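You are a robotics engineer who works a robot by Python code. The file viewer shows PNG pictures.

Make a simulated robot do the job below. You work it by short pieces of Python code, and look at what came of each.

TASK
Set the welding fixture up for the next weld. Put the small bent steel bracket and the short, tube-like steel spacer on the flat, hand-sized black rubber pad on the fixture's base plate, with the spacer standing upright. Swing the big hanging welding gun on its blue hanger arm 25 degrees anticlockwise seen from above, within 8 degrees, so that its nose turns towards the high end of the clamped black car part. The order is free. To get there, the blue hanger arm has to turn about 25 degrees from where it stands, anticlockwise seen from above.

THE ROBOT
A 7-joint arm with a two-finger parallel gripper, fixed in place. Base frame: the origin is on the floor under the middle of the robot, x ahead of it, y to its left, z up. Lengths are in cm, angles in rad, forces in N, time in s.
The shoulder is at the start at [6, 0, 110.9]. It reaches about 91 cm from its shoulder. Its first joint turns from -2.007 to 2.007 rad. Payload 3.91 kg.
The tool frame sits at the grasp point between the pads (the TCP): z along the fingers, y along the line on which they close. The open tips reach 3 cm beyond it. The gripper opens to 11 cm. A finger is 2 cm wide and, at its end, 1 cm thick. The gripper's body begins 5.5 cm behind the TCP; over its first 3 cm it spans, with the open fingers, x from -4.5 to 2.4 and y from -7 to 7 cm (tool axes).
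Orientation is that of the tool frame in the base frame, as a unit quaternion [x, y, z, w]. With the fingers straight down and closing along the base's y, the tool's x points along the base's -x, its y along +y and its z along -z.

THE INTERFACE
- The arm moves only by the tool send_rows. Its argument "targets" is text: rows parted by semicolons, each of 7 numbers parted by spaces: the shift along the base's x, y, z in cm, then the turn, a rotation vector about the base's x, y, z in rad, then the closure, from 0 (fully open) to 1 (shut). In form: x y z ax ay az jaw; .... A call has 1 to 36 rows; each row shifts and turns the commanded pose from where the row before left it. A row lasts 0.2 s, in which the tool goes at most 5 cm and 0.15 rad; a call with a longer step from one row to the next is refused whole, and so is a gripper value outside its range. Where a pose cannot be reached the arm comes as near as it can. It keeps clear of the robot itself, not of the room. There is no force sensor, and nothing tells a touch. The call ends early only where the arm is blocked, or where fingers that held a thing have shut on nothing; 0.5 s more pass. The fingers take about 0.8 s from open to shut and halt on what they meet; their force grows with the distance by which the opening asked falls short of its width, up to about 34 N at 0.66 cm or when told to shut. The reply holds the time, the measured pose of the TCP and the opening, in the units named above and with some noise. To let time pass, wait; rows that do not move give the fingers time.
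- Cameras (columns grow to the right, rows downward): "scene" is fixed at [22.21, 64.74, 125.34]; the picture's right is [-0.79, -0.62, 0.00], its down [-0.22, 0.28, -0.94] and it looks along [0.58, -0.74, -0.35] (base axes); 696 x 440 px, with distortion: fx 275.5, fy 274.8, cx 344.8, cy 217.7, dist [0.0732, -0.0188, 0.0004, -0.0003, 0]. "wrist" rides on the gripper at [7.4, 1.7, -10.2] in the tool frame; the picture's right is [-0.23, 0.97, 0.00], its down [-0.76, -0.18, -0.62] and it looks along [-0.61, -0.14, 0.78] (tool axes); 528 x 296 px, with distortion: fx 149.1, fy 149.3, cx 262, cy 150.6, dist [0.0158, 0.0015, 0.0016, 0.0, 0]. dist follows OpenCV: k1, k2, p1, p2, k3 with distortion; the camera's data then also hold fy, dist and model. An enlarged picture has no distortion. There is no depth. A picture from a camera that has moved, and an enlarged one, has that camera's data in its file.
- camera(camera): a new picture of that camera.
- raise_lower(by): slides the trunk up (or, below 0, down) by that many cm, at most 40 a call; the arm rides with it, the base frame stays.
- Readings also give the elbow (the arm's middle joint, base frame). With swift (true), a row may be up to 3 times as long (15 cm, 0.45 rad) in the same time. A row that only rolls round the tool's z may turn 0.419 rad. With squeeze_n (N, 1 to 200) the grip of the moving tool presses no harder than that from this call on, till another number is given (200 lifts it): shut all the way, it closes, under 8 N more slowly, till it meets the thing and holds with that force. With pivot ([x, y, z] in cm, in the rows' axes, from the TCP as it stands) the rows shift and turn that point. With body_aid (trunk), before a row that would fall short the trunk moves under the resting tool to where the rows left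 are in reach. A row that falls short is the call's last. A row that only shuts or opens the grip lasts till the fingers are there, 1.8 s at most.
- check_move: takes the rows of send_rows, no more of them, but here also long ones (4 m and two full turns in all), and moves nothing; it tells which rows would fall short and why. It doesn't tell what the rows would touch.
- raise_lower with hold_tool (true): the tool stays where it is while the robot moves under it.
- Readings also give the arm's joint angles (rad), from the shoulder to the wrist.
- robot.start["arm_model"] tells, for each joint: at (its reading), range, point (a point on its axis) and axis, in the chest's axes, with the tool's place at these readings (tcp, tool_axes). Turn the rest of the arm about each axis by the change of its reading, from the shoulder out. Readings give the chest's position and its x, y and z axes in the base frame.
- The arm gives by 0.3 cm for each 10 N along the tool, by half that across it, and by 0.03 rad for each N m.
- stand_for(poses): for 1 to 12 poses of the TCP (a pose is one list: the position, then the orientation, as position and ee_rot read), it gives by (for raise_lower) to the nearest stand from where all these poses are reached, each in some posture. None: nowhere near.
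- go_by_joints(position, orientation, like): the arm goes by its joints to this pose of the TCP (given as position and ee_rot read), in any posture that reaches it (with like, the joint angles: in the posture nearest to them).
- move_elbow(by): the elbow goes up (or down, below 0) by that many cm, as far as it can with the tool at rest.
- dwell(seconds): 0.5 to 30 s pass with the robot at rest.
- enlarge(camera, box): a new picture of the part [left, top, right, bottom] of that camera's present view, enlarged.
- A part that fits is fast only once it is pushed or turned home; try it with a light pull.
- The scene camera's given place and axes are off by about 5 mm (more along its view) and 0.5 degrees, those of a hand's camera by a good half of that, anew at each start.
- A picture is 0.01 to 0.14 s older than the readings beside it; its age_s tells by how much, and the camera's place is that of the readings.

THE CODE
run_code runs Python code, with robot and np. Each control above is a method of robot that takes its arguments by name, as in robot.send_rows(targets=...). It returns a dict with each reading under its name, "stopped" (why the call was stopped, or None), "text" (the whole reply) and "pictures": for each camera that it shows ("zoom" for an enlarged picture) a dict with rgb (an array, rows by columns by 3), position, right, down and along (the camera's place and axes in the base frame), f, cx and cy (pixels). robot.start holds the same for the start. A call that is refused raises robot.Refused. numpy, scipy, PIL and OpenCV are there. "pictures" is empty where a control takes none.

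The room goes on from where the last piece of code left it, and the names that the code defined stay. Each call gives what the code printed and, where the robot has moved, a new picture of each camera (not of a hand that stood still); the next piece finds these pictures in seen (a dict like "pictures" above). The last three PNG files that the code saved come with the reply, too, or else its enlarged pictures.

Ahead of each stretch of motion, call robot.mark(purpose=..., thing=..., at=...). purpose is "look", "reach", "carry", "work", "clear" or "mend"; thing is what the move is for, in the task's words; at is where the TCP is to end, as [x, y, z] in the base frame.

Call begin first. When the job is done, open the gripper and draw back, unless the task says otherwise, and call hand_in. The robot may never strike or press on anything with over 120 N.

Request:
begin()

```text
The code runs in /workdir/runs/start0.
clock: 0.0
position: [47.1, 0.83, 121.98]
ee_rot: [0.0, 1.0, 0.0, 0.0]
opening: 11.01
joint angles: [0.04, 0.171, 0.068, 1.712, -0.012, 1.26, 0.031]
elbow: [16.34, -0.02, 148.45]
trunk travel left (down, up): [-69.4, 29.6]
chest position: [-0.07, 0.01, 110.75]
chest axes: [[1.0, 0.0, -0.0002], [0.0, 1.0, 0.0], [0.0002, 0.0, 1.0]]
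at 0 s; pictures: scene, wrist
```

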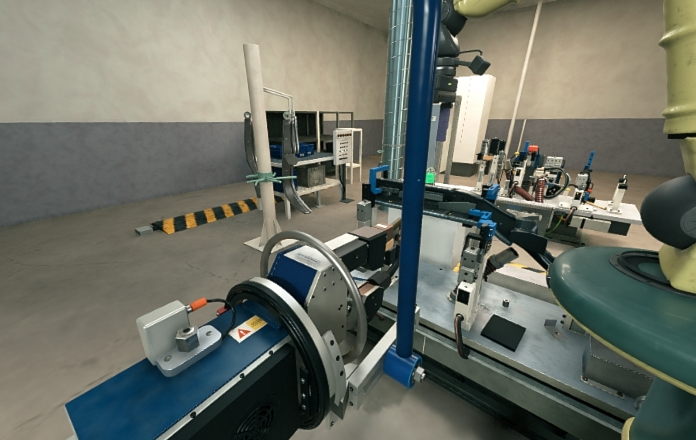

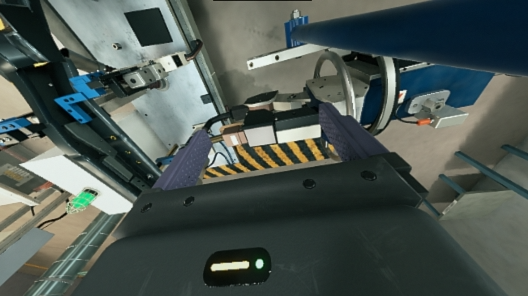

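```python
from PIL import Image
import cv2
print(robot.start.keys())
print(robot.start['arm_model'])
for k,v in robot.start['pictures'].items():
    print(k,{a:b for a,b in v.items() if a!='rgb'})
r=robot.enlarge(camera='scene',box=[440,230,696,420])
print(r['text'])
print({a:b for a,b in r['pictures']['zoom'].items() if a!='rgb'}, r['pictures']['zoom']['rgb'].shape)
r=robot.enlarge(camera='scene',box=[230,200,480,440])
r=robot.enlarge(camera='scene',box=[330,130,600,300])
```

```text
dict_keys(['stopped', 'text', 'clock', 'position', 'ee_rot', 'opening', 'joint angles', 'elbow', 'trunk travel left (down, up)', 'chest position', 'chest axes', 'pictures', 'arm_model'])
{'at': [0.03927, 0.17052, 0.06877, 1.71182, -0.01239, 1.25978, 0.03211], 'range': [[-1.95477, 1.95477], [-0.31416, 2.70526], [-2.56563, 2.56563], [0.03491, 2.56563], [-2.86234, 2.86234], [-2.00713, 2.00713], [-3.00197, 3.00197]], 'point': [[5.98, 0.0, -9.98], [5.98, 0.0, 0.02], [7.96, -0.08, 11.51], [16.26, -0.15, 37.68], [26.89, 0.15, 38.2], [47.05, 0.8, 31.72], [47.05, 0.8, 24.72]], 'axis': [[0.0002, 0.0, -1.0], [0.0393, 0.9992, 0.0], [0.1693, -0.0067, 0.9855], [-0.0285, 0.9995, 0.0117], [0.9516, 0.0307, -0.3059], [-0.0323, 0.9995, -0.0001], [0.0002, -0.0001, -1.0]], 'slides': [False, False, False, False, False, False, False], 'tcp': [47.05, 0.8, 11.22], 'tool_axes': [[-1.0, -0.0002, -0.0002], [-0.0002, 1.0, -0.0001], [0.0002, -0.0001, -1.0]]}
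scene {'position': array([ 22.21,  64.74, 125.34]), 'right': array([-0.7873, -0.6166,  0.    ]), 'down': array([-0.216 ,  0.2758, -0.9367]), 'along': array([ 0.5775, -0.7374, -0.3503]), 'f': 275.5, 'cx': 344.8, 'cy': 217.7, 'fy': 274.8, 'dist': array([ 0.0732, -0.0188,  0.0004, -0.0003,  0.    ]), 'model': 'radial', 'age_s': 0.085}
wrist {'position': array([ 39.74,   2.58, 132.2 ]), 'right': array([ 2.272e-01,  9.739e-01, -2.000e-04]), 'down': array([ 0.7616, -0.1775,  0.6233]), 'along': array([ 0.607 , -0.1417, -0.782 ]), 'f': 149.1, 'cx': 262.0, 'cy': 150.6, 'fy': 149.3, 'dist': array([0.0158, 0.0015, 0.0016, 0.    , 0.    ]), 'model': 'radial', 'age_s': 0.083}
2.40 times; it has an f, cx and cy of its own
{'position': array([ 22.21,  64.74, 125.34]), 'right': array([-0.7873, -0.6166,  0.    ]), 'down': array([-0.216 ,  0.2758, -0.9367]), 'along': array([ 0.5775, -0.7374, -0.3503]), 'f': 660.4, 'cx': -122.9, 'cy': -27.6, 'age_s': 0.085} (441, 696, 3)
at 0 s; pictures: 002_zoom.png, 003_zoom.png, 004_zoom.png
```

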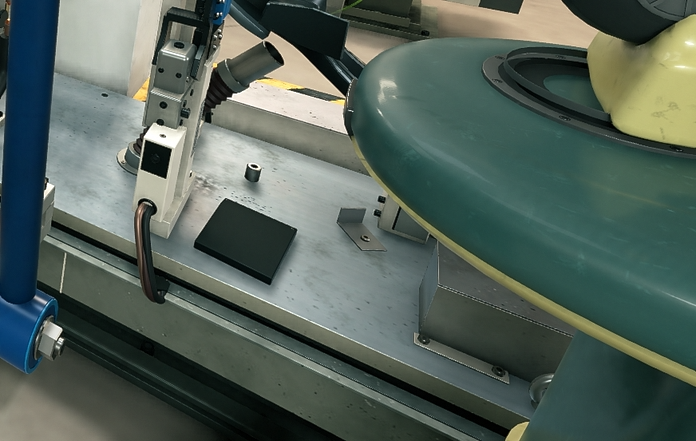

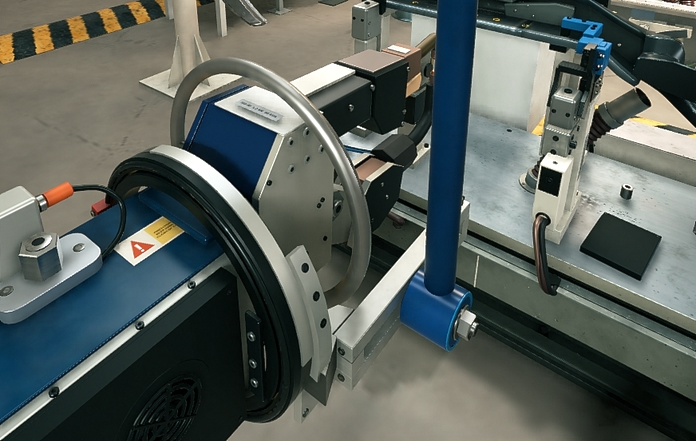

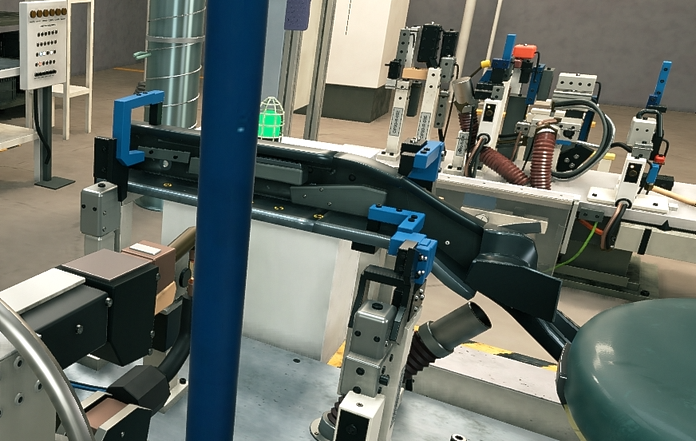

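```python
Z={}
def zoom(cam,box,name):
    r=robot.enlarge(camera=cam,box=box); p=r['pictures']['zoom']; Z[name]=p
    Image.fromarray(p['rgb']).save(name+'.png'); print(name,p['rgb'].shape,p['f'],p['cx'],p['cy'])
    return p
zoom('scene',[470,285,586,358],'s_parts')
zoom('wrist',[70,0,246,100],'w_parts')
zoom('wrist',[220,0,528,172],'w_gun')
```

```text
s_parts (441, 696, 3) 1682.2 -728.9 -393.8
w_parts (296, 528, 3) 446.9 567.1 444.4
w_gun (296, 528, 3) 260.4 80.9 258.9
at 0 s; pictures: s_parts.png, w_parts.png, w_gun.png
```

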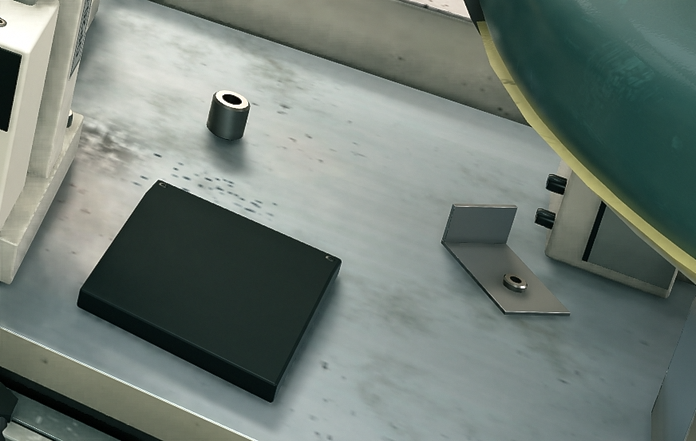

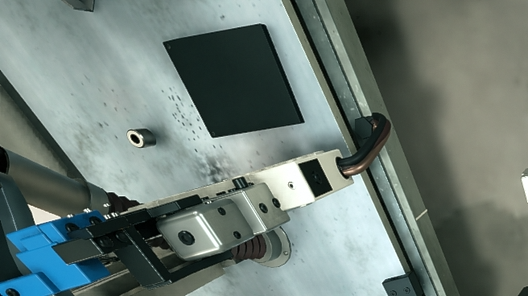

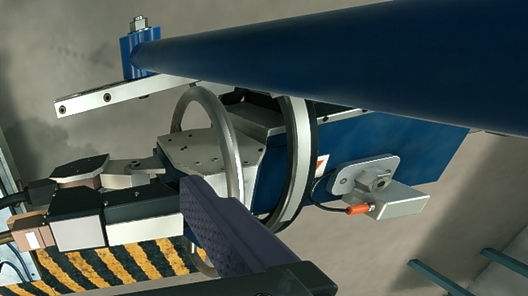

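```python
S0=robot.start['pictures']['scene']; W0=robot.start['pictures']['wrist']
def ray(p,uv):
    u,v=uv
    if 'dist' in p:
        K=np.array([[p['f'],0,p['cx']],[0,p.get('fy',p['f']),p['cy']],[0,0,1]])
        x,y=cv2.undistortPoints(np.array([[[u,v]]],float),K,np.array(p['dist'],float))[0,0]
    else:
        x,y=(u-p['cx'])/p['f'],(v-p['cy'])/p['f']
    d=x*np.array(p['right'])+y*np.array(p['down'])+np.array(p['along'])
    return np.array(p['position'],float),d/np.linalg.norm(d)
def tri(*obs):
    A=np.zeros((3,3));b=np.zeros(3);R=[]
    for p,uv in obs:
        o,d=ray(p,uv);M=np.eye(3)-np.outer(d,d);A+=M;b+=M@o;R.append((o,M))
    X=np.linalg.solve(A,b)
    return X.round(2),[round(float(np.linalg.norm(M@(X-o))),2) for o,M in R]
def onz(p,uv,z):
    o,d=ray(p,uv);return (o+d*(z-o[2])/d[2]).round(2)
def proj(p,X):
    X=np.atleast_2d(np.array(X,float))-np.array(p['position'])
    c=np.stack([X@p['right'],X@p['down'],X@p['along']],1)
    if 'dist' in p:
        K=np.array([[p['f'],0,p['cx']],[0,p.get('fy',p['f']),p['cy']],[0,0,1]])
        return cv2.projectPoints(c,np.zeros(3),np.zeros(3),K,np.array(p['dist'],float))[0][:,0]
    return np.stack([c[:,0]/c[:,2]*p['f']+p['cx'],c[:,1]/c[:,2]*p['f']+p['cy']],1)
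s=Z['s_parts'];w=Z['w_parts']
print('spacer top',tri((s,(231,99)),(w,(135,138))))
for a,b in [((159,180),(213,137)),((342,260),(164,42)),((79,290),(303,122)),((275,387),(263,24))]:
    print(tri((s,a),(w,b)))
zoom('scene',[340,290,456,410],'s_hub')
zoom('wrist',[240,0,340,80],'w_hub')
zoom('scene',[300,0,600,200],'s_top')
```

```text
spacer top (array([ 30.3 , -67.76,  43.47]), [0.48, 0.48])
(array([ 32.87, -56.38,  41.76]), [0.39, 0.39])
(array([ 20.99, -55.2 ,  41.74]), [0.36, 0.36])
(array([ 34.53, -40.38,  42.1 ]), [0.42, 0.42])
(array([ 22.67, -39.36,  41.9 ]), [0.36, 0.36])
s_hub (441, 696, 3) 1049.7 148.4 -272.0
w_hub (296, 528, 3) 565.4 158.6 562.4
s_top (441, 696, 3) 627.5 120.7 479.4
at 0 s; pictures: s_hub.png, w_hub.png, s_top.png
```

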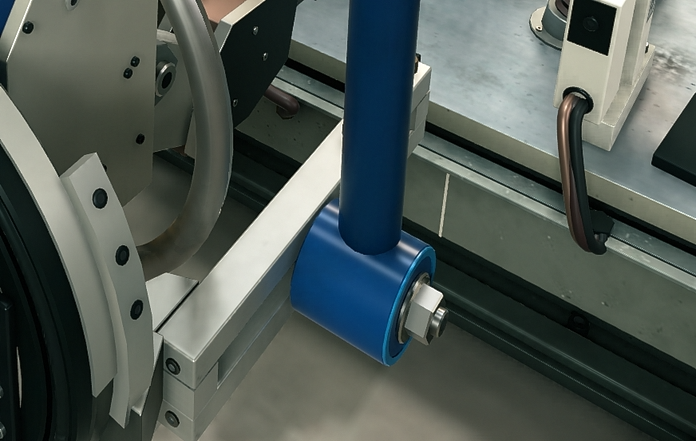

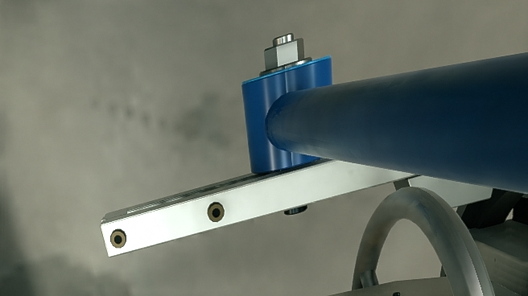

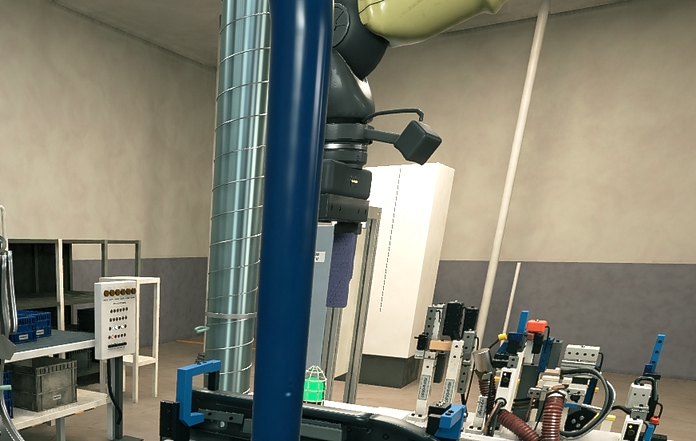

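```python
s=Z['s_hub'];w=Z['w_hub']
print('bolt end',tri((s,(441,322)),(w,(283,37))))
print('bar end near',tri((s,(431,67)),(w,(101,224))))
print('tube base',tri((s,(370,236)),(w,(285,121))))
for uv in [(453,205),(516,206),(442,242),(505,313),(570,314)]:
    print(onz(Z['s_parts'],uv,40.5))
Image.fromarray(S0['rgb']).resize((1392,880),Image.LANCZOS).save('S0.png')
Image.fromarray(W0['rgb']).resize((1584,888),Image.LANCZOS).save('W0.png')
zoom('scene',[380,0,500,76],'s_top2')
```

```text
bolt end (array([37.65, 14.18, 66.36]), [0.38, 0.38])
bar end near (array([47.01, -4.59, 69.82]), [0.37, 0.37])
tube base (array([43.26, 13.36, 69.18]), [0.39, 0.39])
[ 15.69 -68.33  40.5 ]
[ 12.02 -71.07  40.5 ]
[ 15.93 -63.22  40.5 ]
[ 11.86 -57.73  40.5 ]
[  8.39 -60.33  40.5 ]
s_top2 (441, 696, 3) 1650.4 -203.8 1262.8
at 0 s; pictures: S0.png, W0.png, s_top2.png
```

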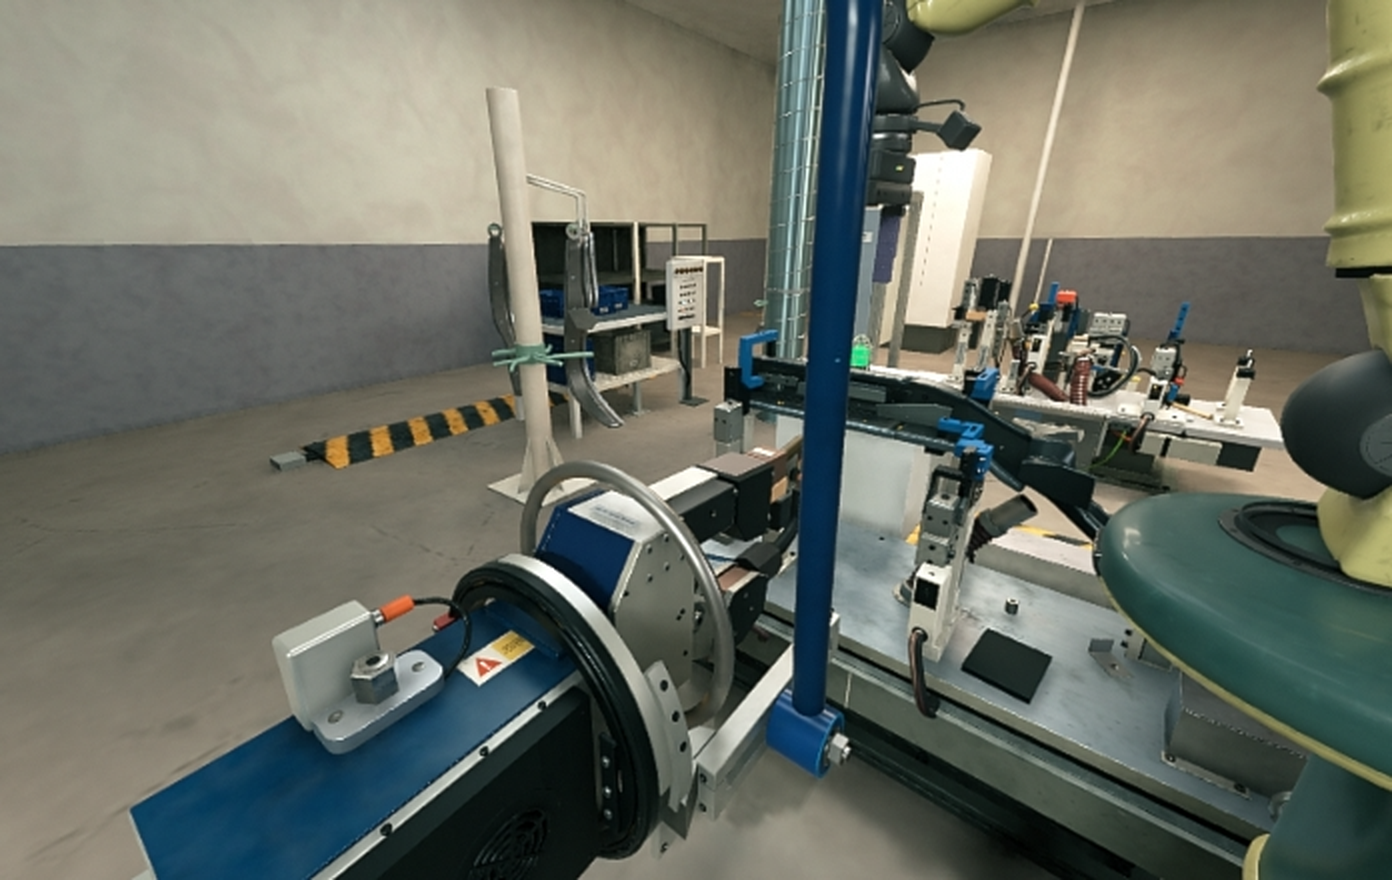

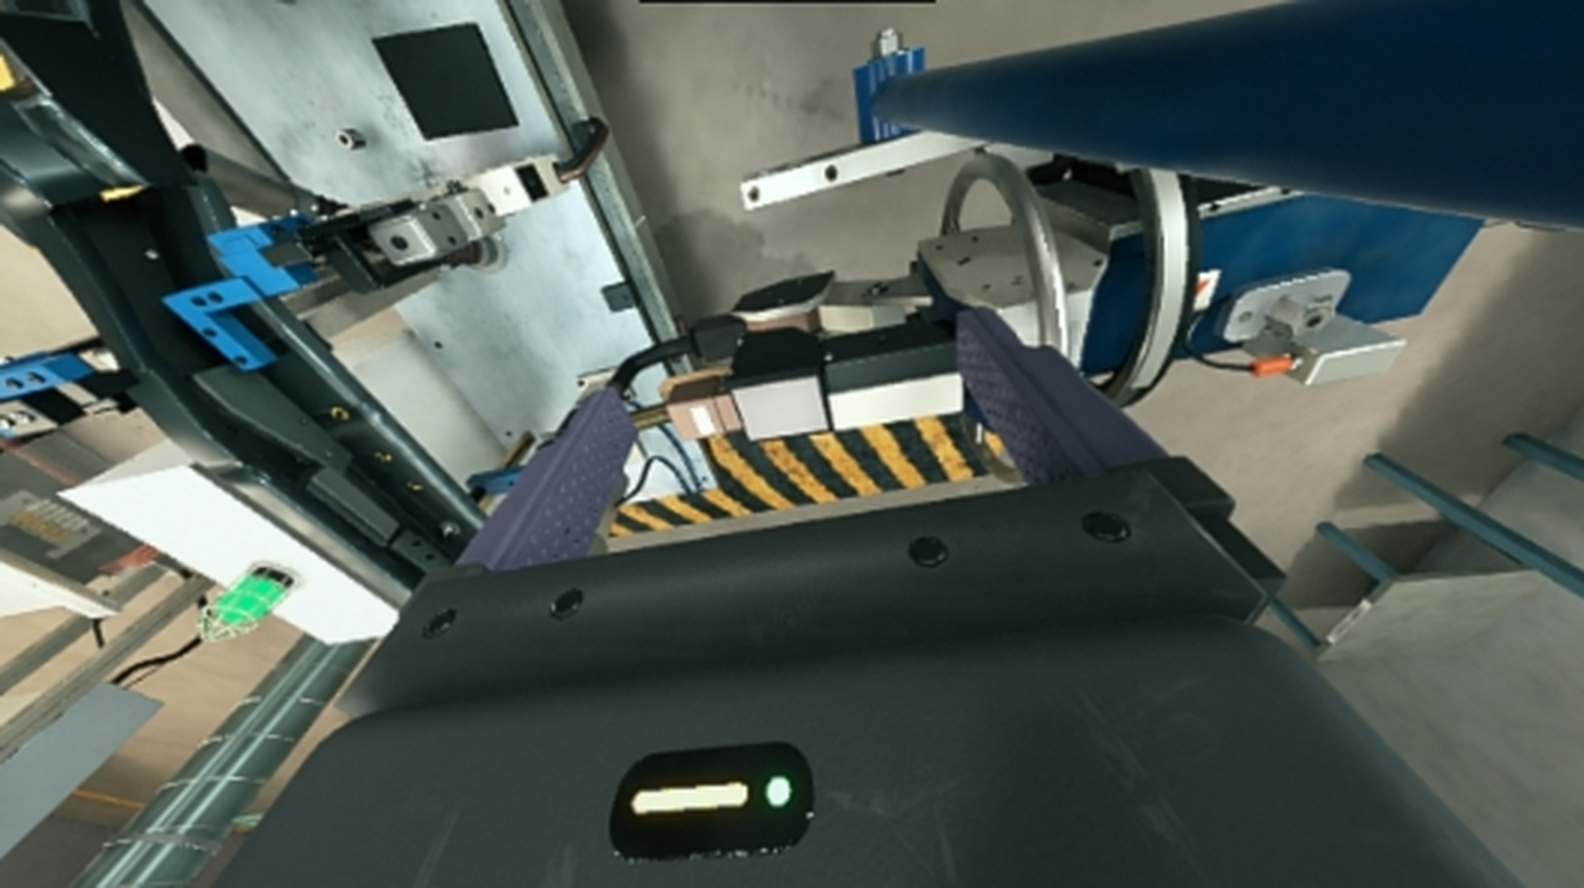

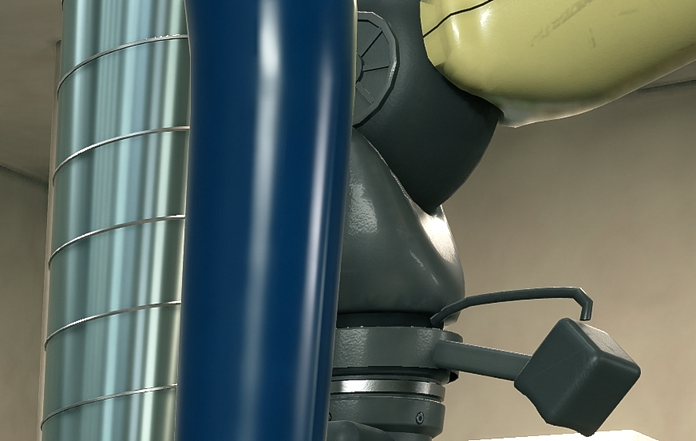

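```python
zoom('scene',[110,270,300,400],'s_g1')
zoom('wrist',[370,55,500,140],'w_g1')
zoom('scene',[250,200,420,320],'s_g2')
```

```text
s_g1 (441, 696, 3) 953.4 812.6 -173.9
w_g1 (296, 528, 3) 527.4 -327.4 333.8
s_g2 (441, 696, 3) 1018.0 383.2 65.3
at 0 s; pictures: s_g1.png, w_g1.png, s_g2.png
```

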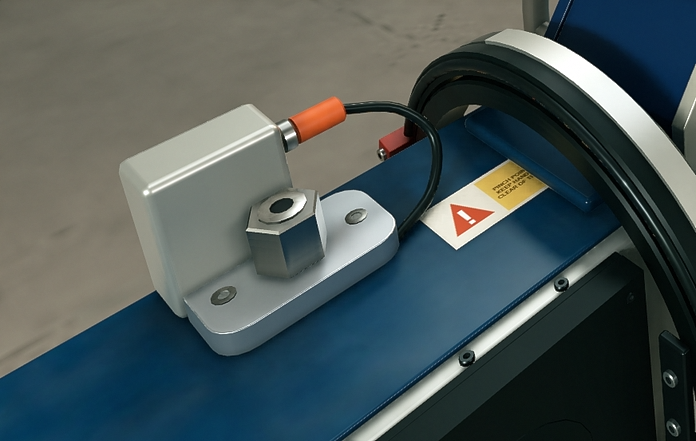

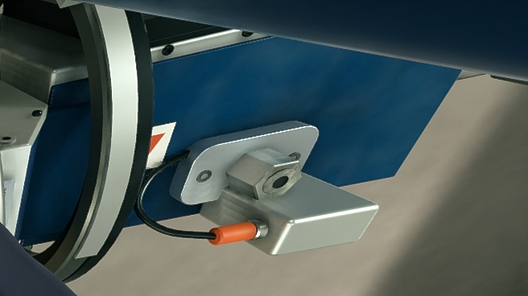

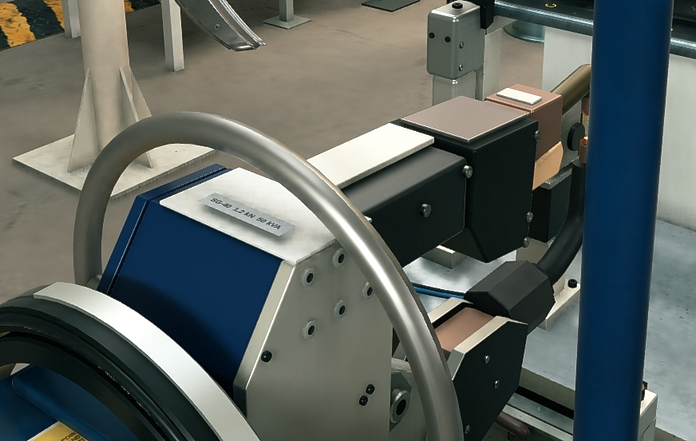

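```python
zoom('wrist',[190,75,340,160],'w_g2')
zoom('wrist',[0,0,220,200],'w_fix')
zoom('scene',[420,170,580,340],'s_fix')
```

```text
w_g2 (296, 528, 3) 521.3 253.6 263.4
w_fix (296, 528, 3) 223.8 396.6 222.5
s_fix (441, 696, 3) 723.0 -45.5 124.5
at 0 s; pictures: w_g2.png, w_fix.png, s_fix.png
```

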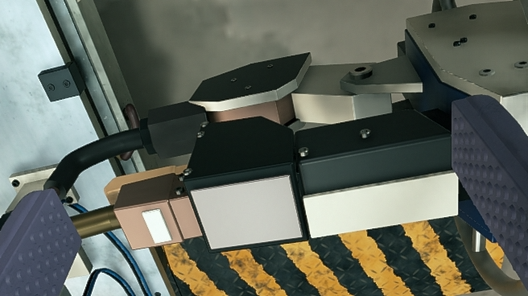

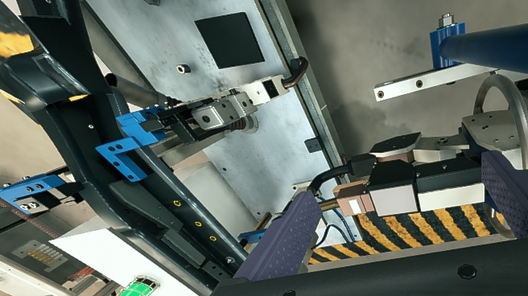

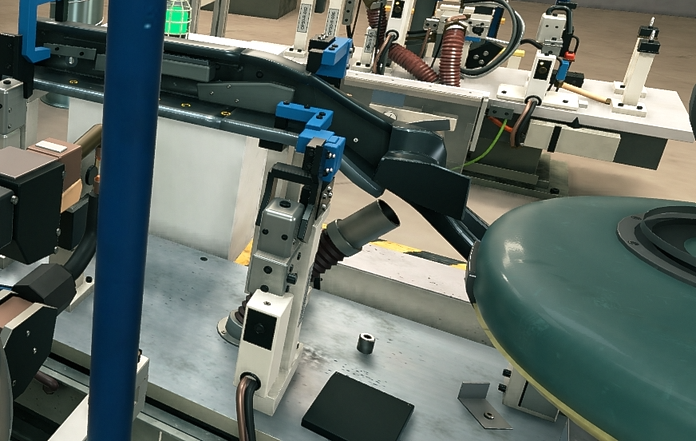

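```python
G={}
s=Z['s_g1'];w=Z['w_g1']
for n,a,b in [('hex',(281,206),(280,182)),('screwF',(355,216),(204,176)),('side1',(561,285),(168,49)),('side2',(467,357),(246,31)),('orange',(343,107),(213,236))]:
    G[n]=tri((s,a),(w,b));print(n,G[n])
s=Z['s_g2'];w=Z['w_g2']
for n,a,b in [('whitelabel',(519,96),(157,227)),('pl1',(529,113),(192,191)),('pl2',(469,139),(290,175)),('pl3',(401,119),(302,235)),('pl4',(461,96),(210,250)),('bolt',(426,210),(365,133))]:
    G[n]=tri((s,a),(w,b));print(n,G[n])
s=Z['s_fix'];w=Z['w_fix']
for n,a,b in [('y1',(243,115),(178,203)),('y2',(186,106),(193,225)),('dot',(356,139),(91,127)),('greyblock top',(286,205),(206,118)),('white top',(270,303),(255,93)),('cable',(248,380),(287,82)),('blue tip',(275,105),(123,180)),('pipe',(388,213),(108,78))]:
    print(n,tri((s,a),(w,b)))
# tube edges
im=S0['rgb'].astype(int)
for v in (20,60,100,140,180,220,260,300,340):
    row=im[v,385:450]; m=(row[:,2]-row[:,0]>18)&(row[:,0]<45)
    idx=np.where(m)[0]+385; print(v,idx.min(),idx.max())
im=W0['rgb'].astype(int)
for u in (320,360,400,440,480):
    print(u,[tuple(x) for x in im[0:80:4,u].tolist()])
```

```text
hex (array([69.8 , 50.13, 88.07]), [0.22, 0.22])
screwF (array([69.82, 46.55, 84.74]), [0.26, 0.26])
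side1 (array([58.12, 41.22, 82.7 ]), [0.28, 0.28])
side2 (array([58.15, 47.09, 82.68]), [0.31, 0.31])
orange (array([72.99, 44.78, 89.81]), [0.22, 0.22])
whitelabel (array([ 67.01, -13.72,  88.66]), [0.25, 0.25])
pl1 (array([63.15, -8.76, 89.65]), [0.16, 0.16])
pl2 (array([63.26,  0.6 , 90.41]), [0.25, 0.25])
pl3 (array([70.26,  0.52, 90.23]), [0.3, 0.3])
pl4 (array([70.62, -9.16, 89.22]), [0.22, 0.22])
bolt (array([62.23,  7.96, 87.37]), [0.25, 0.25])
y1 (array([ 57.83, -62.76,  81.65]), [1.19, 1.19])
y2 (array([ 68.01, -67.21,  79.62]), [0.53, 0.53])
dot (array([ 38.56, -66.22,  80.44]), [0.23, 0.23])
greyblock top (array([ 43.12, -44.42,  75.28]), [0.33, 0.33])
white top (array([ 41.49, -37.48,  62.1 ]), [0.39, 0.39])
cable (array([ 41.46, -32.23,  51.29]), [0.53, 0.53])
blue tip (array([ 50.89, -66.06,  84.03]), [1.43, 1.43])
pipe (array([ 31.06, -64.73,  69.62]), [0.75, 0.75])
20 413 440
60 411 436
100 408 432
140 406 428
180 404 430
220 402 421
260 398 418
300 398 415
340 397 412
320 [(129, 128, 112), (129, 127, 112), (131, 129, 113), (127, 126, 109), (126, 125, 109), (127, 128, 115), (35, 54, 58), (21, 43, 54), (23, 47, 58), (29, 52, 66), (39, 62, 73), (65, 81, 83), (165, 175, 160), (125, 125, 111), (93, 96, 84), (70, 72, 57), (53, 57, 43), (85, 86, 74), (134, 135, 122), (111, 113, 101)]
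360 [(129, 127, 111), (133, 130, 114), (131, 130, 113), (132, 131, 117), (34, 51, 56), (13, 32, 41), (7, 29, 41), (6, 30, 44), (7, 31, 47), (8, 33, 48), (9, 33, 48), (12, 37, 51), (22, 44, 57), (63, 77, 78), (2, 4, 3), (6, 11, 7), (23, 32, 26), (35, 44, 37), (63, 69, 57), (45, 52, 42)]
400 [(135, 133, 117), (135, 134, 118), (41, 56, 59), (18, 36, 44), (8, 28, 39), (4, 27, 40), (1, 26, 41), (4, 28, 45), (4, 30, 47), (7, 33, 50), (7, 34, 51), (4, 30, 49), (5, 31, 48), (15, 40, 54), (43, 63, 72), (12, 25, 22), (14, 26, 23), (137, 147, 140), (103, 119, 117), (25, 55, 69)]
440 [(33, 51, 64), (18, 38, 51), (11, 31, 45), (5, 28, 46), (4, 29, 48), (4, 29, 47), (3, 28, 46), (5, 30, 47), (4, 29, 47), (5, 30, 46), (5, 30, 47), (5, 30, 46), (6, 29, 45), (10, 32, 47), (20, 39, 53), (28, 46, 57), (62, 87, 100), (29, 78, 104), (24, 75, 102), (17, 68, 97)]
480 [(8, 32, 49), (4, 29, 48), (3, 29, 48), (2, 28, 47), (2, 28, 45), (4, 27, 45), (4, 28, 45), (4, 28, 46), (3, 28, 44), (5, 29, 45), (6, 30, 48), (6, 30, 45), (6, 29, 45), (8, 31, 47), (8, 31, 47), (11, 33, 49), (16, 37, 53), (42, 59, 68), (24, 69, 94), (26, 75, 102)]
at 0 s; pictures: none, as the robot has not moved
```

```python
def az(p,uv):
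    o,d=ray(p,uv);return np.arctan2(d[1],d[0])
for p,a,b in [(Z['s_hub'],(344,100),(412,100)),(Z['s_top2'],(181,300),(340,300)),(Z['s_g2'],(587,200),(659,200)),(Z['w_hub'],(500,57),(500,185)),(W0,(400,7),(400,58))]:
    A,B=az(p,a),az(p,b);print(np.degrees([A,B,(A+B)/2,(A-B)/2]))
def isect(o1,a1,o2,a2):
    d1=np.array([np.cos(a1),np.sin(a1)]);d2=np.array([np.cos(a2),np.sin(a2)])
    t=np.linalg.solve(np.stack([d1,-d2],1),np.array(o2[:2])-np.array(o1[:2]));return np.array(o1[:2])+d1*t[0],t
a1=(az(Z['s_top2'],(181,300))+az(Z['s_top2'],(340,300)))/2
a2=(az(W0,(400,7))+az(W0,(400,58)))/2
print(isect(S0['position'],a1,W0['position'],a2))
print(proj(S0,[[43.3,13.4,z] for z in (70,90,110,130,140,150)]))
```

```text
[-64.85097749 -69.10906466 -66.98002108   2.12904358]
[-63.48264073 -68.04127658 -65.76195865   2.27931792]
[-64.60706264 -68.85955158 -66.73330711   2.12624447]
[84.01704694 67.33901845 75.6780327   8.33901424]
[83.86093762 67.73893831 75.79993797  8.06099965]
(array([43.50199103, 17.4471761 ]), array([51.86482502, 15.33575892]))
[[405.6413801  351.3206849 ]
 [411.75682778 281.56097367]
 [420.04320662 196.03688887]
 [432.25704144  83.93361859]
 [440.61912701  11.62928078]
 [450.71800859 -75.92519064]]
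at 0 s; pictures: none, as the robot has not moved
```

```python
from scipy.optimize import least_squares
zoom('scene',[380,60,480,200],'s_t1')
zoom('scene',[370,180,470,320],'s_t2')
zoom('wrist',[280,0,528,100],'w_t1')
```

```text
s_t1 (441, 696, 3) 884.3 78.9 496.6
s_t2 (441, 696, 3) 871.8 113.2 119.4
w_t1 (296, 528, 3) 337.0 -40.2 335.1
at 0 s; pictures: s_t1.png, s_t2.png, w_t1.png
```

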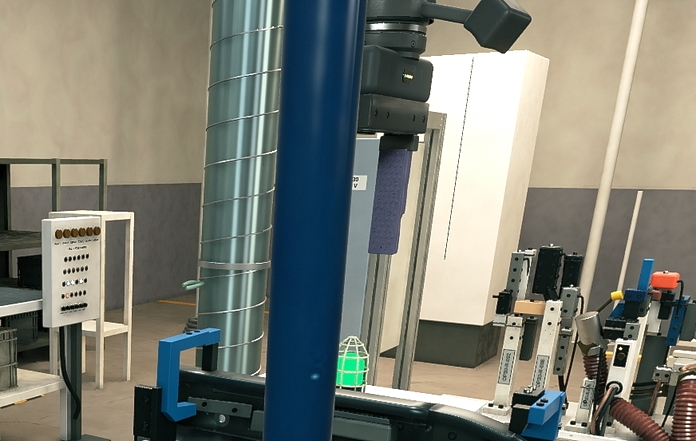

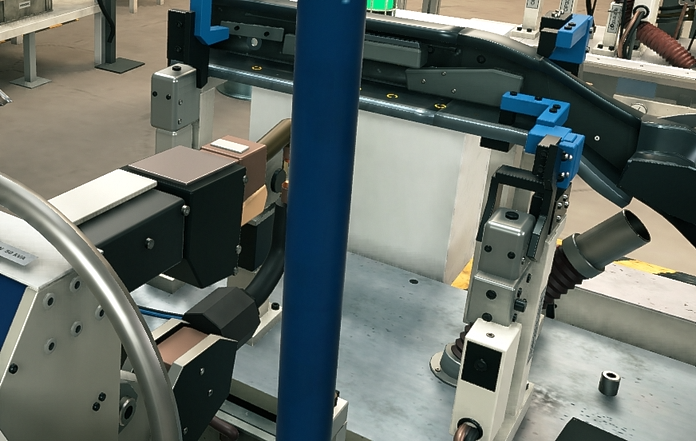

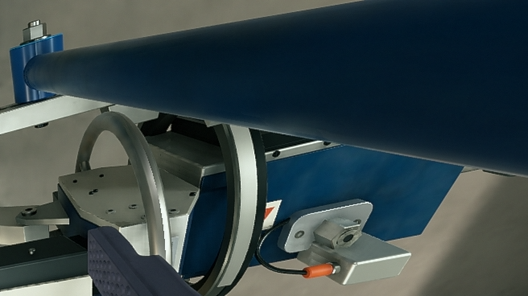

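```python
def edge(p,uv,axis,w=6):
    u,v=uv;im=p['rgb'].astype(float)
    if axis==0: seg=im[v-1:v+2,u-w:u+w+1].mean(0)
    else: seg=im[v-w:v+w+1,u-1:u+2].mean(1)
    g=np.abs(np.diff(seg,axis=0)).sum(1);i=g.argmax();lo,hi=max(i-1,0),min(i+2,len(g))
    c=(g[lo:hi]*np.arange(lo,hi)).sum()/g[lo:hi].sum()+0.5-w
    return (u+c,v) if axis==0 else (u,v+c)
E=[('s_hub',(344,150),0),('s_hub',(406,190),0),('s_top2',(181,280),0),('s_t1',(280,100),0),('s_t1',(271,280),0),('s_t1',(351,200),0),('s_t1',(343,300),0),('s_t2',(353,180),0),('s_t2',(341,320),0),('s_t2',(280,360),0),
('w_t1',(100,45),1),('w_t1',(200,27),1),('w_t1',(300,10),1),('w_t1',(500,171),1),('w_t1',(80,99),1),('w_hub',(400,75),1),('w_hub',(380,167),1)]
obs=[(Z[n],edge(Z[n],uv,a)) for n,uv,a in E]
print([np.round(o[1],1) for o in obs])
def res(x):
    P=np.array([x[0],x[1],100]);D=np.array([x[2],x[3],1]);r=[]
    for p,uv in obs:
        o,d=ray(p,uv);n=np.cross(d,D);n/=np.linalg.norm(n);r.append(abs((P-o)@n)-x[4])
    return r
f=least_squares(res,[43.4,15,0,0.05,2.1]);print(f.x,np.round(f.fun,2))
tube=f.x
```

```text
[array([341.5, 150. ]), array([403.8, 190. ]), array([181.6, 280. ]), array([279.7, 100. ]), array([266.5, 280. ]), array([350.4, 200. ]), array([342.3, 300. ]), array([352.3, 180. ]), array([340.4, 320. ]), array([278.8, 360. ]), array([100. ,  44.3]), array([200. ,  27.2]), array([300. ,  10.5]), array([500. , 172.5]), array([80. , 97.4]), array([400. ,  72.8]), array([380. , 167.3])]
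[4.33077332e+01 1.61464952e+01 1.66441402e-03 5.09520533e-02
 2.06842455e+00] [-0.08 -0.09 -0.07 -0.11  0.12 -0.07 -0.06 -0.05 -0.08 -0.06  0.08  0.08
  0.07  0.06  0.07  0.11  0.08]
at 0 s; pictures: none, as the robot has not moved
```

```python
from scipy.spatial.transform import Rotation as Rot, Slerp
AM=robot.start['arm_model']
def fk(q,chest=np.array([0,0,110.75])):
    R=np.eye(3);t=np.zeros(3);pts=[]
    for i in range(7):
        p=np.array(AM['point'][i]);a=np.array(AM['axis'][i]);a=a/np.linalg.norm(a)
        pts.append(R@p+t+chest)
        Ri=Rot.from_rotvec(a*(q[i]-AM['at'][i])).as_matrix()
        t=R@(p-Ri@p)+t;R=R@Ri
    return R@np.array(AM['tcp'])+t+chest,R@np.array(AM['tool_axes']).T,np.array(pts)
def ori(azd,tiltd,roll=0):
    # tilt from straight down, outward along azimuth
    return Rot.from_euler('z',azd,degrees=True)*Rot.from_euler('y',-tiltd,degrees=True)*Rot.from_quat([0,1,0,0])*Rot.from_euler('z',roll,degrees=True)
RG=np.array(AM['range'])
def ik(P,R,q0,cz=110.75):
    def r(q):
        p,M,_=fk(q,np.array([0,0,cz]))
        return np.r_[p-P,30*Rot.from_matrix(M@R.as_matrix().T).as_rotvec(),0.05*(q-q0)]
    f=least_squares(r,np.clip(q0,RG[:,0]+1e-3,RG[:,1]-1e-3),bounds=(RG[:,0],RG[:,1]))
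    return f.x,np.linalg.norm(f.fun[:6])
def tubeat(z): return np.array([tube[0]+tube[2]*(z-100),tube[1]+tube[3]*(z-100),z])
q0=np.array(AM['at'])
for cz in (110.75,90,80):
  for z in (90,100,110,120,130):
    R=ori(20,75);P=tubeat(z)
    q,e=ik(P-7*R.apply([0,0,1]),R,q0,cz);q2,e2=ik(P,R,q,cz)
    print(cz,z,q.round(2),round(e,2),q2.round(2),round(e2,2))
for uv in [(548,280),(600,335),(696,392),(590,246)]:
    print([onz(S0,uv,z) for z in (90,95,100)])
for t in (25,35,45):
    print(t,robot.stand_for(poses=[[30.3,-66.5,44]+list(ori(-75,t).as_quat()),[29,-50,45]+list(ori(-75,t).as_quat()),[13,-66,44]+list(ori(-100,20).as_quat())])['text'])
```

```text
110.75 90 [-1.95  2.21 -0.86  2.57  0.61 -1.13  1.89] 7.93 [-1.95  2.53 -1.2   2.57  0.21 -1.18  2.4 ] 2.15
110.75 100 [ 0.01  2.71  2.32  2.57 -0.41 -1.74 -2.77] 13.13 [ 0.27  2.71  2.25  2.57 -0.14 -1.61 -2.76] 6.4
110.75 110 [ 0.87  0.23  1.61  2.57  0.76 -0.77 -0.65] 10.85 [ 0.48  1.59  1.9   2.57  0.57 -1.83 -1.7 ] 6.02
110.75 120 [-0.42 -0.31  0.13  2.57  0.53 -0.36 -0.4 ] 5.09 [ 0.87 -0.21  1.24  2.57 -0.06 -0.64  0.25] 1.9
110.75 130 [-0.65 -0.31  0.    2.49  0.77 -0.47 -0.64] 4.92 [-0.7  -0.26 -0.14  2.41  0.62 -0.39 -0.56] 0.0
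90 90 [ 1.   -0.31  1.31  2.57 -0.29 -0.5   0.51] 10.91 [ 1.95 -0.31  2.31  2.57 -0.05 -0.86  0.26] 6.27
90 100 [-0.53 -0.31  0.    2.57  0.53 -0.38 -0.43] 4.98 [ 0.78 -0.23  1.1   2.57 -0.16 -0.61  0.32] 1.88
90 110 [-0.59 -0.31  0.    2.47  0.68 -0.44 -0.57] 5.79 [-0.64 -0.29 -0.12  2.41  0.57 -0.34 -0.53] 0.0
90 120 [-0.65 -0.31  0.    2.01 -1.05  0.4   1.11] 7.85 [-0.51 -0.31  0.    2.1  -1.22  0.17  1.25] 1.34
90 130 [-0.64 -0.31  0.    1.6  -0.48  0.7   0.48] 5.61 [-0.53 -0.31 -0.    1.77 -0.43  0.42  0.45] 0.36
80 90 [-0.5  -0.31  0.    2.57  0.45 -0.36 -0.37] 5.16 [ 0.82 -0.25  1.1   2.57 -0.24 -0.62  0.39] 2.05
80 100 [-0.56 -0.31  0.    2.48  0.6  -0.43 -0.5 ] 6.05 [-0.6  -0.29 -0.11  2.41  0.51 -0.32 -0.47] 0.0
80 110 [-0.62 -0.31  0.    2.   -0.99  0.38  1.05] 8.16 [-0.49 -0.31  0.    2.1  -1.17  0.15  1.2 ] 1.6
80 120 [-0.61 -0.31  0.    1.59 -0.43  0.7   0.43] 5.86 [-0.51 -0.31  0.    1.77 -0.39  0.42  0.4 ] 0.61
80 130 [-0.61 -0.31  0.    1.32 -0.33  0.88  0.29] 0.98 [-0.61 -0.22 -0.05  1.36 -0.31  0.73  0.28] 0.0
[array([20.23, -6.32, 90.  ]), array([20.51,  3.73, 95.  ]), array([ 20.79,  13.79, 100.  ])]
[array([12.36,  8.17, 90.  ]), array([13.75, 16.17, 95.  ]), array([ 15.15,  24.17, 100.  ])]
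[array([ 3.13, 13.62, 90.  ]), array([ 5.83, 20.85, 95.  ]), array([  8.53,  28.08, 100.  ])]
[array([ 12.98, -34.  ,  90.  ]), array([ 14.29, -20.03,  95.  ]), array([ 15.59,  -6.06, 100.  ])]
25 by: -40.0
35 by: -50.0
45 by: -50.0
at 0 s; pictures: scene, wrist
```

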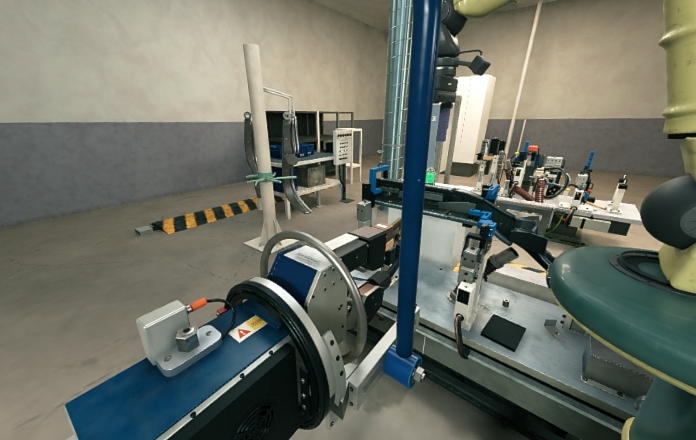

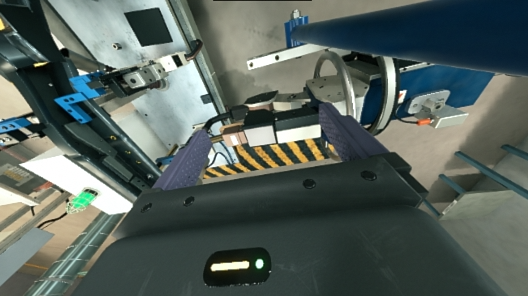

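```python
piv=np.array([66.9,18.7,0])
def swing(P,R,deg,piv=piv):
    Q=Rot.from_euler('z',deg,degrees=True);c=np.array([piv[0],piv[1],P[2]])
    return c+Q.apply(P-c),Q*R
def marg(q): return np.minimum(q-RG[:,0],RG[:,1]-q).min()
for azd in (45,55,65,75):
 for tl in (75,88):
  for z in (120,130):
    R=ori(azd,tl);P=tubeat(z)
    q=q0.copy();Rs=Slerp([0,1],Rot.concatenate([ori(0,0),R]));P0=np.array([47.1,0.83,121.98]);Pp=P-7*R.apply([0,0,1]);em=0
    for t in np.linspace(0.2,1,5):
        q,e=ik(P0+(Pp-P0)*t,Rs(t),q);em=max(em,e)
    q2,e2=ik(P,R,q);q3,e3=ik(*swing(P,R,25),q2)
    print(azd,tl,z,q.round(2),round(em,2),q2.round(2),round(e2,2),q3.round(2),round(e3,2))
```

```text
45 75 120 [-1.   -0.31 -0.9   2.57  1.97  0.6  -2.54] 2.73 [-1.34  0.   -1.21  2.57  2.27  0.88 -2.69] 0.32 [-1.95 -0.31 -2.14  2.26  1.32  1.05 -2.37] 1.73
45 75 130 [ 0.08 -0.31  0.    2.42  1.69  0.86 -2.05] 1.66 [ 0.03 -0.21  0.15  2.37  1.93  0.7  -2.19] 0.0 [ 0.27  0.08 -0.04  2.07  1.37  1.4  -2.13] 0.0
45 88 120 [-1.13  0.73 -1.77  2.57  2.01  2.01 -2.29] 6.24 [-1.26  0.98 -1.73  2.57  2.4   2.01 -2.05] 2.66 [-0.46  0.55 -1.02  2.28  1.68  2.01 -2.61] 0.0
45 88 130 [ 0.56 -0.31  0.35  2.57  1.98  1.19 -2.31] 0.84 [ 0.48 -0.17  0.55  2.49  2.25  1.02 -2.48] 0.0 [ 0.68  0.15  0.39  2.16  1.53  1.47 -2.3 ] 0.0
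55 75 120 [-0.05 -0.07 -0.24  2.57  1.73  1.1  -2.48] 0.15 [-0.17  0.06 -0.14  2.51  1.99  1.01 -2.6 ] 0.0 [ 0.1   0.33 -0.26  2.12  1.32  1.55 -2.46] 0.0
55 75 130 [-0.22 -0.28 -0.32  2.35  1.51  0.94 -2.02] 0.0 [-0.3  -0.15 -0.21  2.31  1.73  0.84 -2.15] 0.0 [ 0.    0.17 -0.35  1.96  1.31  1.6  -2.16] 0.0
55 88 120 [-0.95  0.58 -1.52  2.57  1.86  2.01 -2.53] 3.0 [-1.16  0.76 -1.54  2.57  2.2   2.01 -2.36] 0.51 [-0.3   0.54 -0.82  2.16  1.53  2.01 -2.62] 0.0
55 88 130 [-0.15 -0.18 -0.32  2.5   1.82  1.19 -2.38] 0.0 [-0.25 -0.08 -0.21  2.42  2.03  1.08 -2.46] 0.0 [ 0.04  0.23 -0.33  2.05  1.48  1.74 -2.29] 0.0
65 75 120 [ 0.1   0.03 -0.17  2.45  1.55  1.26 -2.46] 0.0 [-0.03  0.12 -0.06  2.42  1.76  1.13 -2.53] 0.0 [ 0.18  0.39 -0.15  2.    1.2   1.63 -2.45] 0.0
65 75 130 [-0.05 -0.15 -0.26  2.25  1.42  1.22 -2.05] 0.0 [-0.15 -0.07 -0.15  2.24  1.58  1.06 -2.12] 0.0 [ 0.11  0.25 -0.22  1.85  1.23  1.73 -2.17] 0.0
65 88 120 [ 0.17  0.2  -0.14  2.54  1.69  1.51 -2.74] 0.0 [ 0.02  0.24 -0.03  2.49  1.91  1.39 -2.75] 0.0 [ 0.21  0.47 -0.13  2.04  1.31  1.78 -2.56] 0.0
65 88 130 [-0.01 -0.06 -0.27  2.39  1.66  1.41 -2.34] 0.0 [-0.12 -0.   -0.15  2.34  1.83  1.26 -2.37] 0.0 [ 0.12  0.31 -0.22  1.93  1.38  1.85 -2.27] 0.0
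75 75 120 [ 0.21  0.14 -0.07  2.32  1.4   1.39 -2.44] 0.0 [ 0.08  0.19  0.03  2.32  1.57  1.24 -2.48] 0.0 [ 0.25  0.45 -0.03  1.89  1.08  1.7  -2.43] 0.0
75 75 130 [ 0.09 -0.02 -0.16  2.13  1.34  1.43 -2.09] 0.0 [-0.01  0.02 -0.06  2.15  1.47  1.25 -2.12] 0.0 [ 0.19  0.32 -0.09  1.74  1.14  1.84 -2.18] 0.0
75 88 120 [ 0.27  0.28 -0.04  2.4   1.52  1.57 -2.68] 0.0 [ 0.13  0.29  0.06  2.38  1.71  1.44 -2.68] 0.0 [ 0.27  0.53 -0.01  1.92  1.19  1.83 -2.51] 0.0
75 88 130 [ 0.13  0.06 -0.16  2.26  1.53  1.58 -2.32] 0.0 [ 0.01  0.08 -0.06  2.24  1.68  1.41 -2.33] 0.0 [ 0.2   0.37 -0.1   1.81  1.29  1.95 -2.25] 0.0
at 0 s; pictures: none, as the robot has not moved
```

```python
from scipy.interpolate import PchipInterpolator, CubicSpline
from scipy.spatial.transform import RotationSpline
cur={'P':np.array([47.1,0.83,121.98]),'R':ori(0,0),'j':0.0}
def plan(wps,v=4.0,w=0.13,ease=True,start=None,nmin=2):
    # wps: list of (P,R,jaw); smooth path through them
    st=start or cur
    Ps=[st['P']]+[np.array(x[0],float) for x in wps];Rs=[st['R']]+[x[1] for x in wps];Js=[st['j']]+[x[2] for x in wps]
    seg=[max(np.linalg.norm(Ps[i+1]-Ps[i])/v,(Rs[i+1]*Rs[i].inv()).magnitude()/w,1e-3) for i in range(len(wps))]
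    T=np.r_[0,np.cumsum(seg)]
    fP=PchipInterpolator(T,np.array(Ps));fR=Slerp(T,Rot.concatenate(Rs))
    tt=np.linspace(0,T[-1],400);pp=fP(tt);rr=fR(tt)
    c=np.r_[0,np.cumsum(np.maximum(np.linalg.norm(np.diff(pp,axis=0),axis=1)/v,(rr[1:]*rr[:-1].inv()).magnitude()/w)+1e-9)]
    n=nmin
    while True:
        wt=np.ones(n)
        if ease:
            for k,x in enumerate((0.35,0.7)):
                if k<n: wt[k]=min(wt[k],x);wt[-1-k]=min(wt[-1-k],x)
        if wt.sum()>=c[-1]:break
        n+=1
    ts=np.clip(np.interp(np.cumsum(wt)/wt.sum()*c[-1],c,tt),0,T[-1]);ts[-1]=T[-1]
    return [(fP(t),fR(t),float(np.interp(t,T,Js))) for t in ts]
def rows(poses,start=None):
    st=start or cur;P,R=st['P'],st['R'];out=[]
    for p,r,j in poses:
        out.append(' '.join('%.4f'%x for x in np.r_[p-P,(r*R.inv()).as_rotvec(),j]));P,R=p,r
    return '; '.join(out)
last={}
def run(poses,**kw):
    global last
    for i in range(0,len(poses),36):
        ch=poses[i:i+36]
        r=robot.send_rows(targets=rows(ch),**kw);last=r
        cur.update(P=np.array(ch[-1][0]),R=ch[-1][1],j=ch[-1][2])
        print(r['text']);print('err',(np.array(r['position'])-cur['P']).round(2),(Rot.from_quat(r['ee_rot'])*cur['R'].inv()).as_rotvec().round(3))
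        if r['stopped']: print('STOPPED',r['stopped']);break
    return r
def handpts(op=11):
    pts=[]
    for s_ in(-1,1):
        for z in np.linspace(-5.5,3,6):
            for x in(-1,1):
                for y in(op/2,op/2+1.2):pts.append([x,s_*y,z])
    for z in(-5.5,-8.5,-12):
        for x in(-4.5,-1,2.4):
            for y in np.linspace(-7,7,7):pts.append([x,y,z])
    for d in np.array(np.meshgrid([-1,0,1],[-1,0,1],[-1,0,1])).reshape(3,-1).T:
        if d.any():pts.append(np.array([8.3,1.9,-11.3])+3.2*d/np.linalg.norm(d))
    for z in(-14,-18,-22,-26):
        for a in np.linspace(0,6.28,9):pts.append([5*np.cos(a),5*np.sin(a),z])
    return np.array(pts)
Rg=ori(55,84);Pg=tubeat(130);zt=Rg.apply([0,0,1]);Pp=Pg-9*zt
pl=plan([(Pp-np.array([-1.0,5.5,2.5]),Slerp([0,1],Rot.concatenate([cur['R'],Rg]))(0.75),0),(Pp,Rg,0)])
q=q0
for p,r,j in pl:
    H=p+r.apply(handpts());d=min(np.linalg.norm((h-tubeat(h[2]))[:2]) for h in H)-2.1
    q,e=ik(p,r,q);print(p.round(1),round(d,1),q.round(2),round(e,2))
full=pl+[(Pg,Rg,0)]+[(*swing(Pg,Rg,a),0) for a in (8,16,25)]
print(robot.check_move(targets=rows(full))['text'])
```

```text
[ 46.7   0.8 122.2] 7.7 [ 0.05  0.14  0.07  1.74  0.01  1.22 -0.  ] 0.0
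[ 45.9   0.9 122.6] 7.5 [ 0.07  0.08  0.07  1.81  0.06  1.15 -0.09] 0.0
[ 44.8   1.  123.2] 7.2 [ 0.09  0.01  0.05  1.89  0.15  1.05 -0.22] 0.0
[ 43.9   1.3 123.8] 6.7 [ 0.1  -0.06  0.02  1.97  0.26  0.97 -0.38] 0.0
[ 42.9   1.6 124.5] 6.3 [ 0.09 -0.12 -0.03  2.04  0.38  0.9  -0.56] 0.0
[ 42.1   2.  125.1] 6.0 [ 0.07 -0.17 -0.09  2.1   0.52  0.85 -0.74] 0.0
[ 41.4   2.5 125.8] 5.9 [ 0.03 -0.22 -0.15  2.16  0.67  0.82 -0.94] 0.0
[ 40.7   3.  126.5] 5.9 [-0.01 -0.25 -0.22  2.22  0.82  0.81 -1.14] 0.0
[ 40.1   3.6 127.2] 6.0 [-0.06 -0.28 -0.29  2.27  0.98  0.81 -1.34] 0.0
[ 39.6   4.3 127.9] 6.2 [-0.1  -0.3  -0.35  2.32  1.13  0.84 -1.55] 0.0
[ 39.1   5.  128.6] 6.5 [-0.13 -0.3  -0.4   2.36  1.27  0.89 -1.74] 0.0
[ 38.8   6.4 129.3] 6.3 [-0.16 -0.3  -0.43  2.4   1.41  0.95 -1.92] 0.0
[ 38.5   8.2 130.1] 6.0 [-0.2  -0.29 -0.44  2.44  1.54  1.02 -2.09] 0.0
[ 38.3   9.6 130.7] 5.9 [-0.22 -0.27 -0.43  2.46  1.63  1.08 -2.2 ] 0.0
[ 38.2  10.3 130.9] 6.0 [-0.23 -0.26 -0.43  2.47  1.67  1.11 -2.26] 0.0
every row is in reach
at 0 s; pictures: scene, wrist
```

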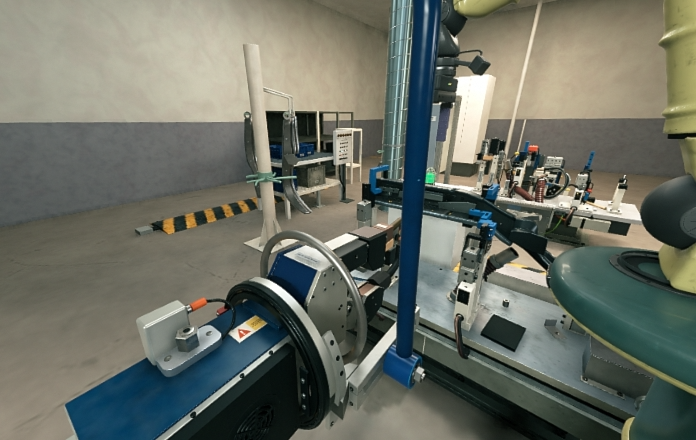

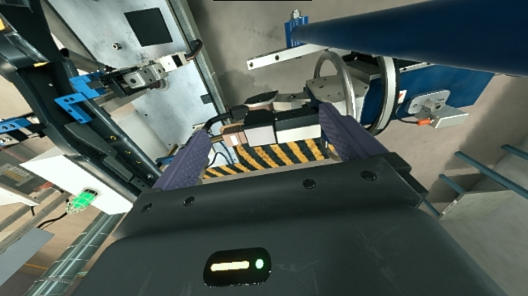

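```python
zoom('wrist',[0,0,150,100],'w0_pipe')
zoom('scene',[470,200,586,290],'s0_pipe')
robot.mark(purpose='reach',thing='blue hanger arm',at=Pg.round(1).tolist())
r=run(pl)
```

```text
w0_pipe (296, 528, 3) 447.3 792.9 441.4
s0_pipe (441, 696, 3) 1368.6 -532.7 87.1
clock: 3.5
position: [38.16, 10.35, 131.02]
ee_rot: [-0.342, 0.659, 0.307, 0.595]
opening: 11.01
joint angles: [-0.22, -0.265, -0.421, 2.477, 1.679, 1.107, -2.262]
elbow: [-0.3, -2.89, 149.46]
joints allow a turn about the tool's z of: [5.236, -0.698]
trunk travel left (down, up): [-69.4, 29.6]
chest position: [-0.08, 0.01, 110.75]
chest axes: [[1.0, 0.0, -0.0001], [0.0, 1.0, 0.0], [0.0001, 0.0, 1.0]]
err [-0.06  0.01  0.08] [-0.    -0.003 -0.005]
at 4 s; pictures: scene, wrist, w0_pipe.png, s0_pipe.png
```

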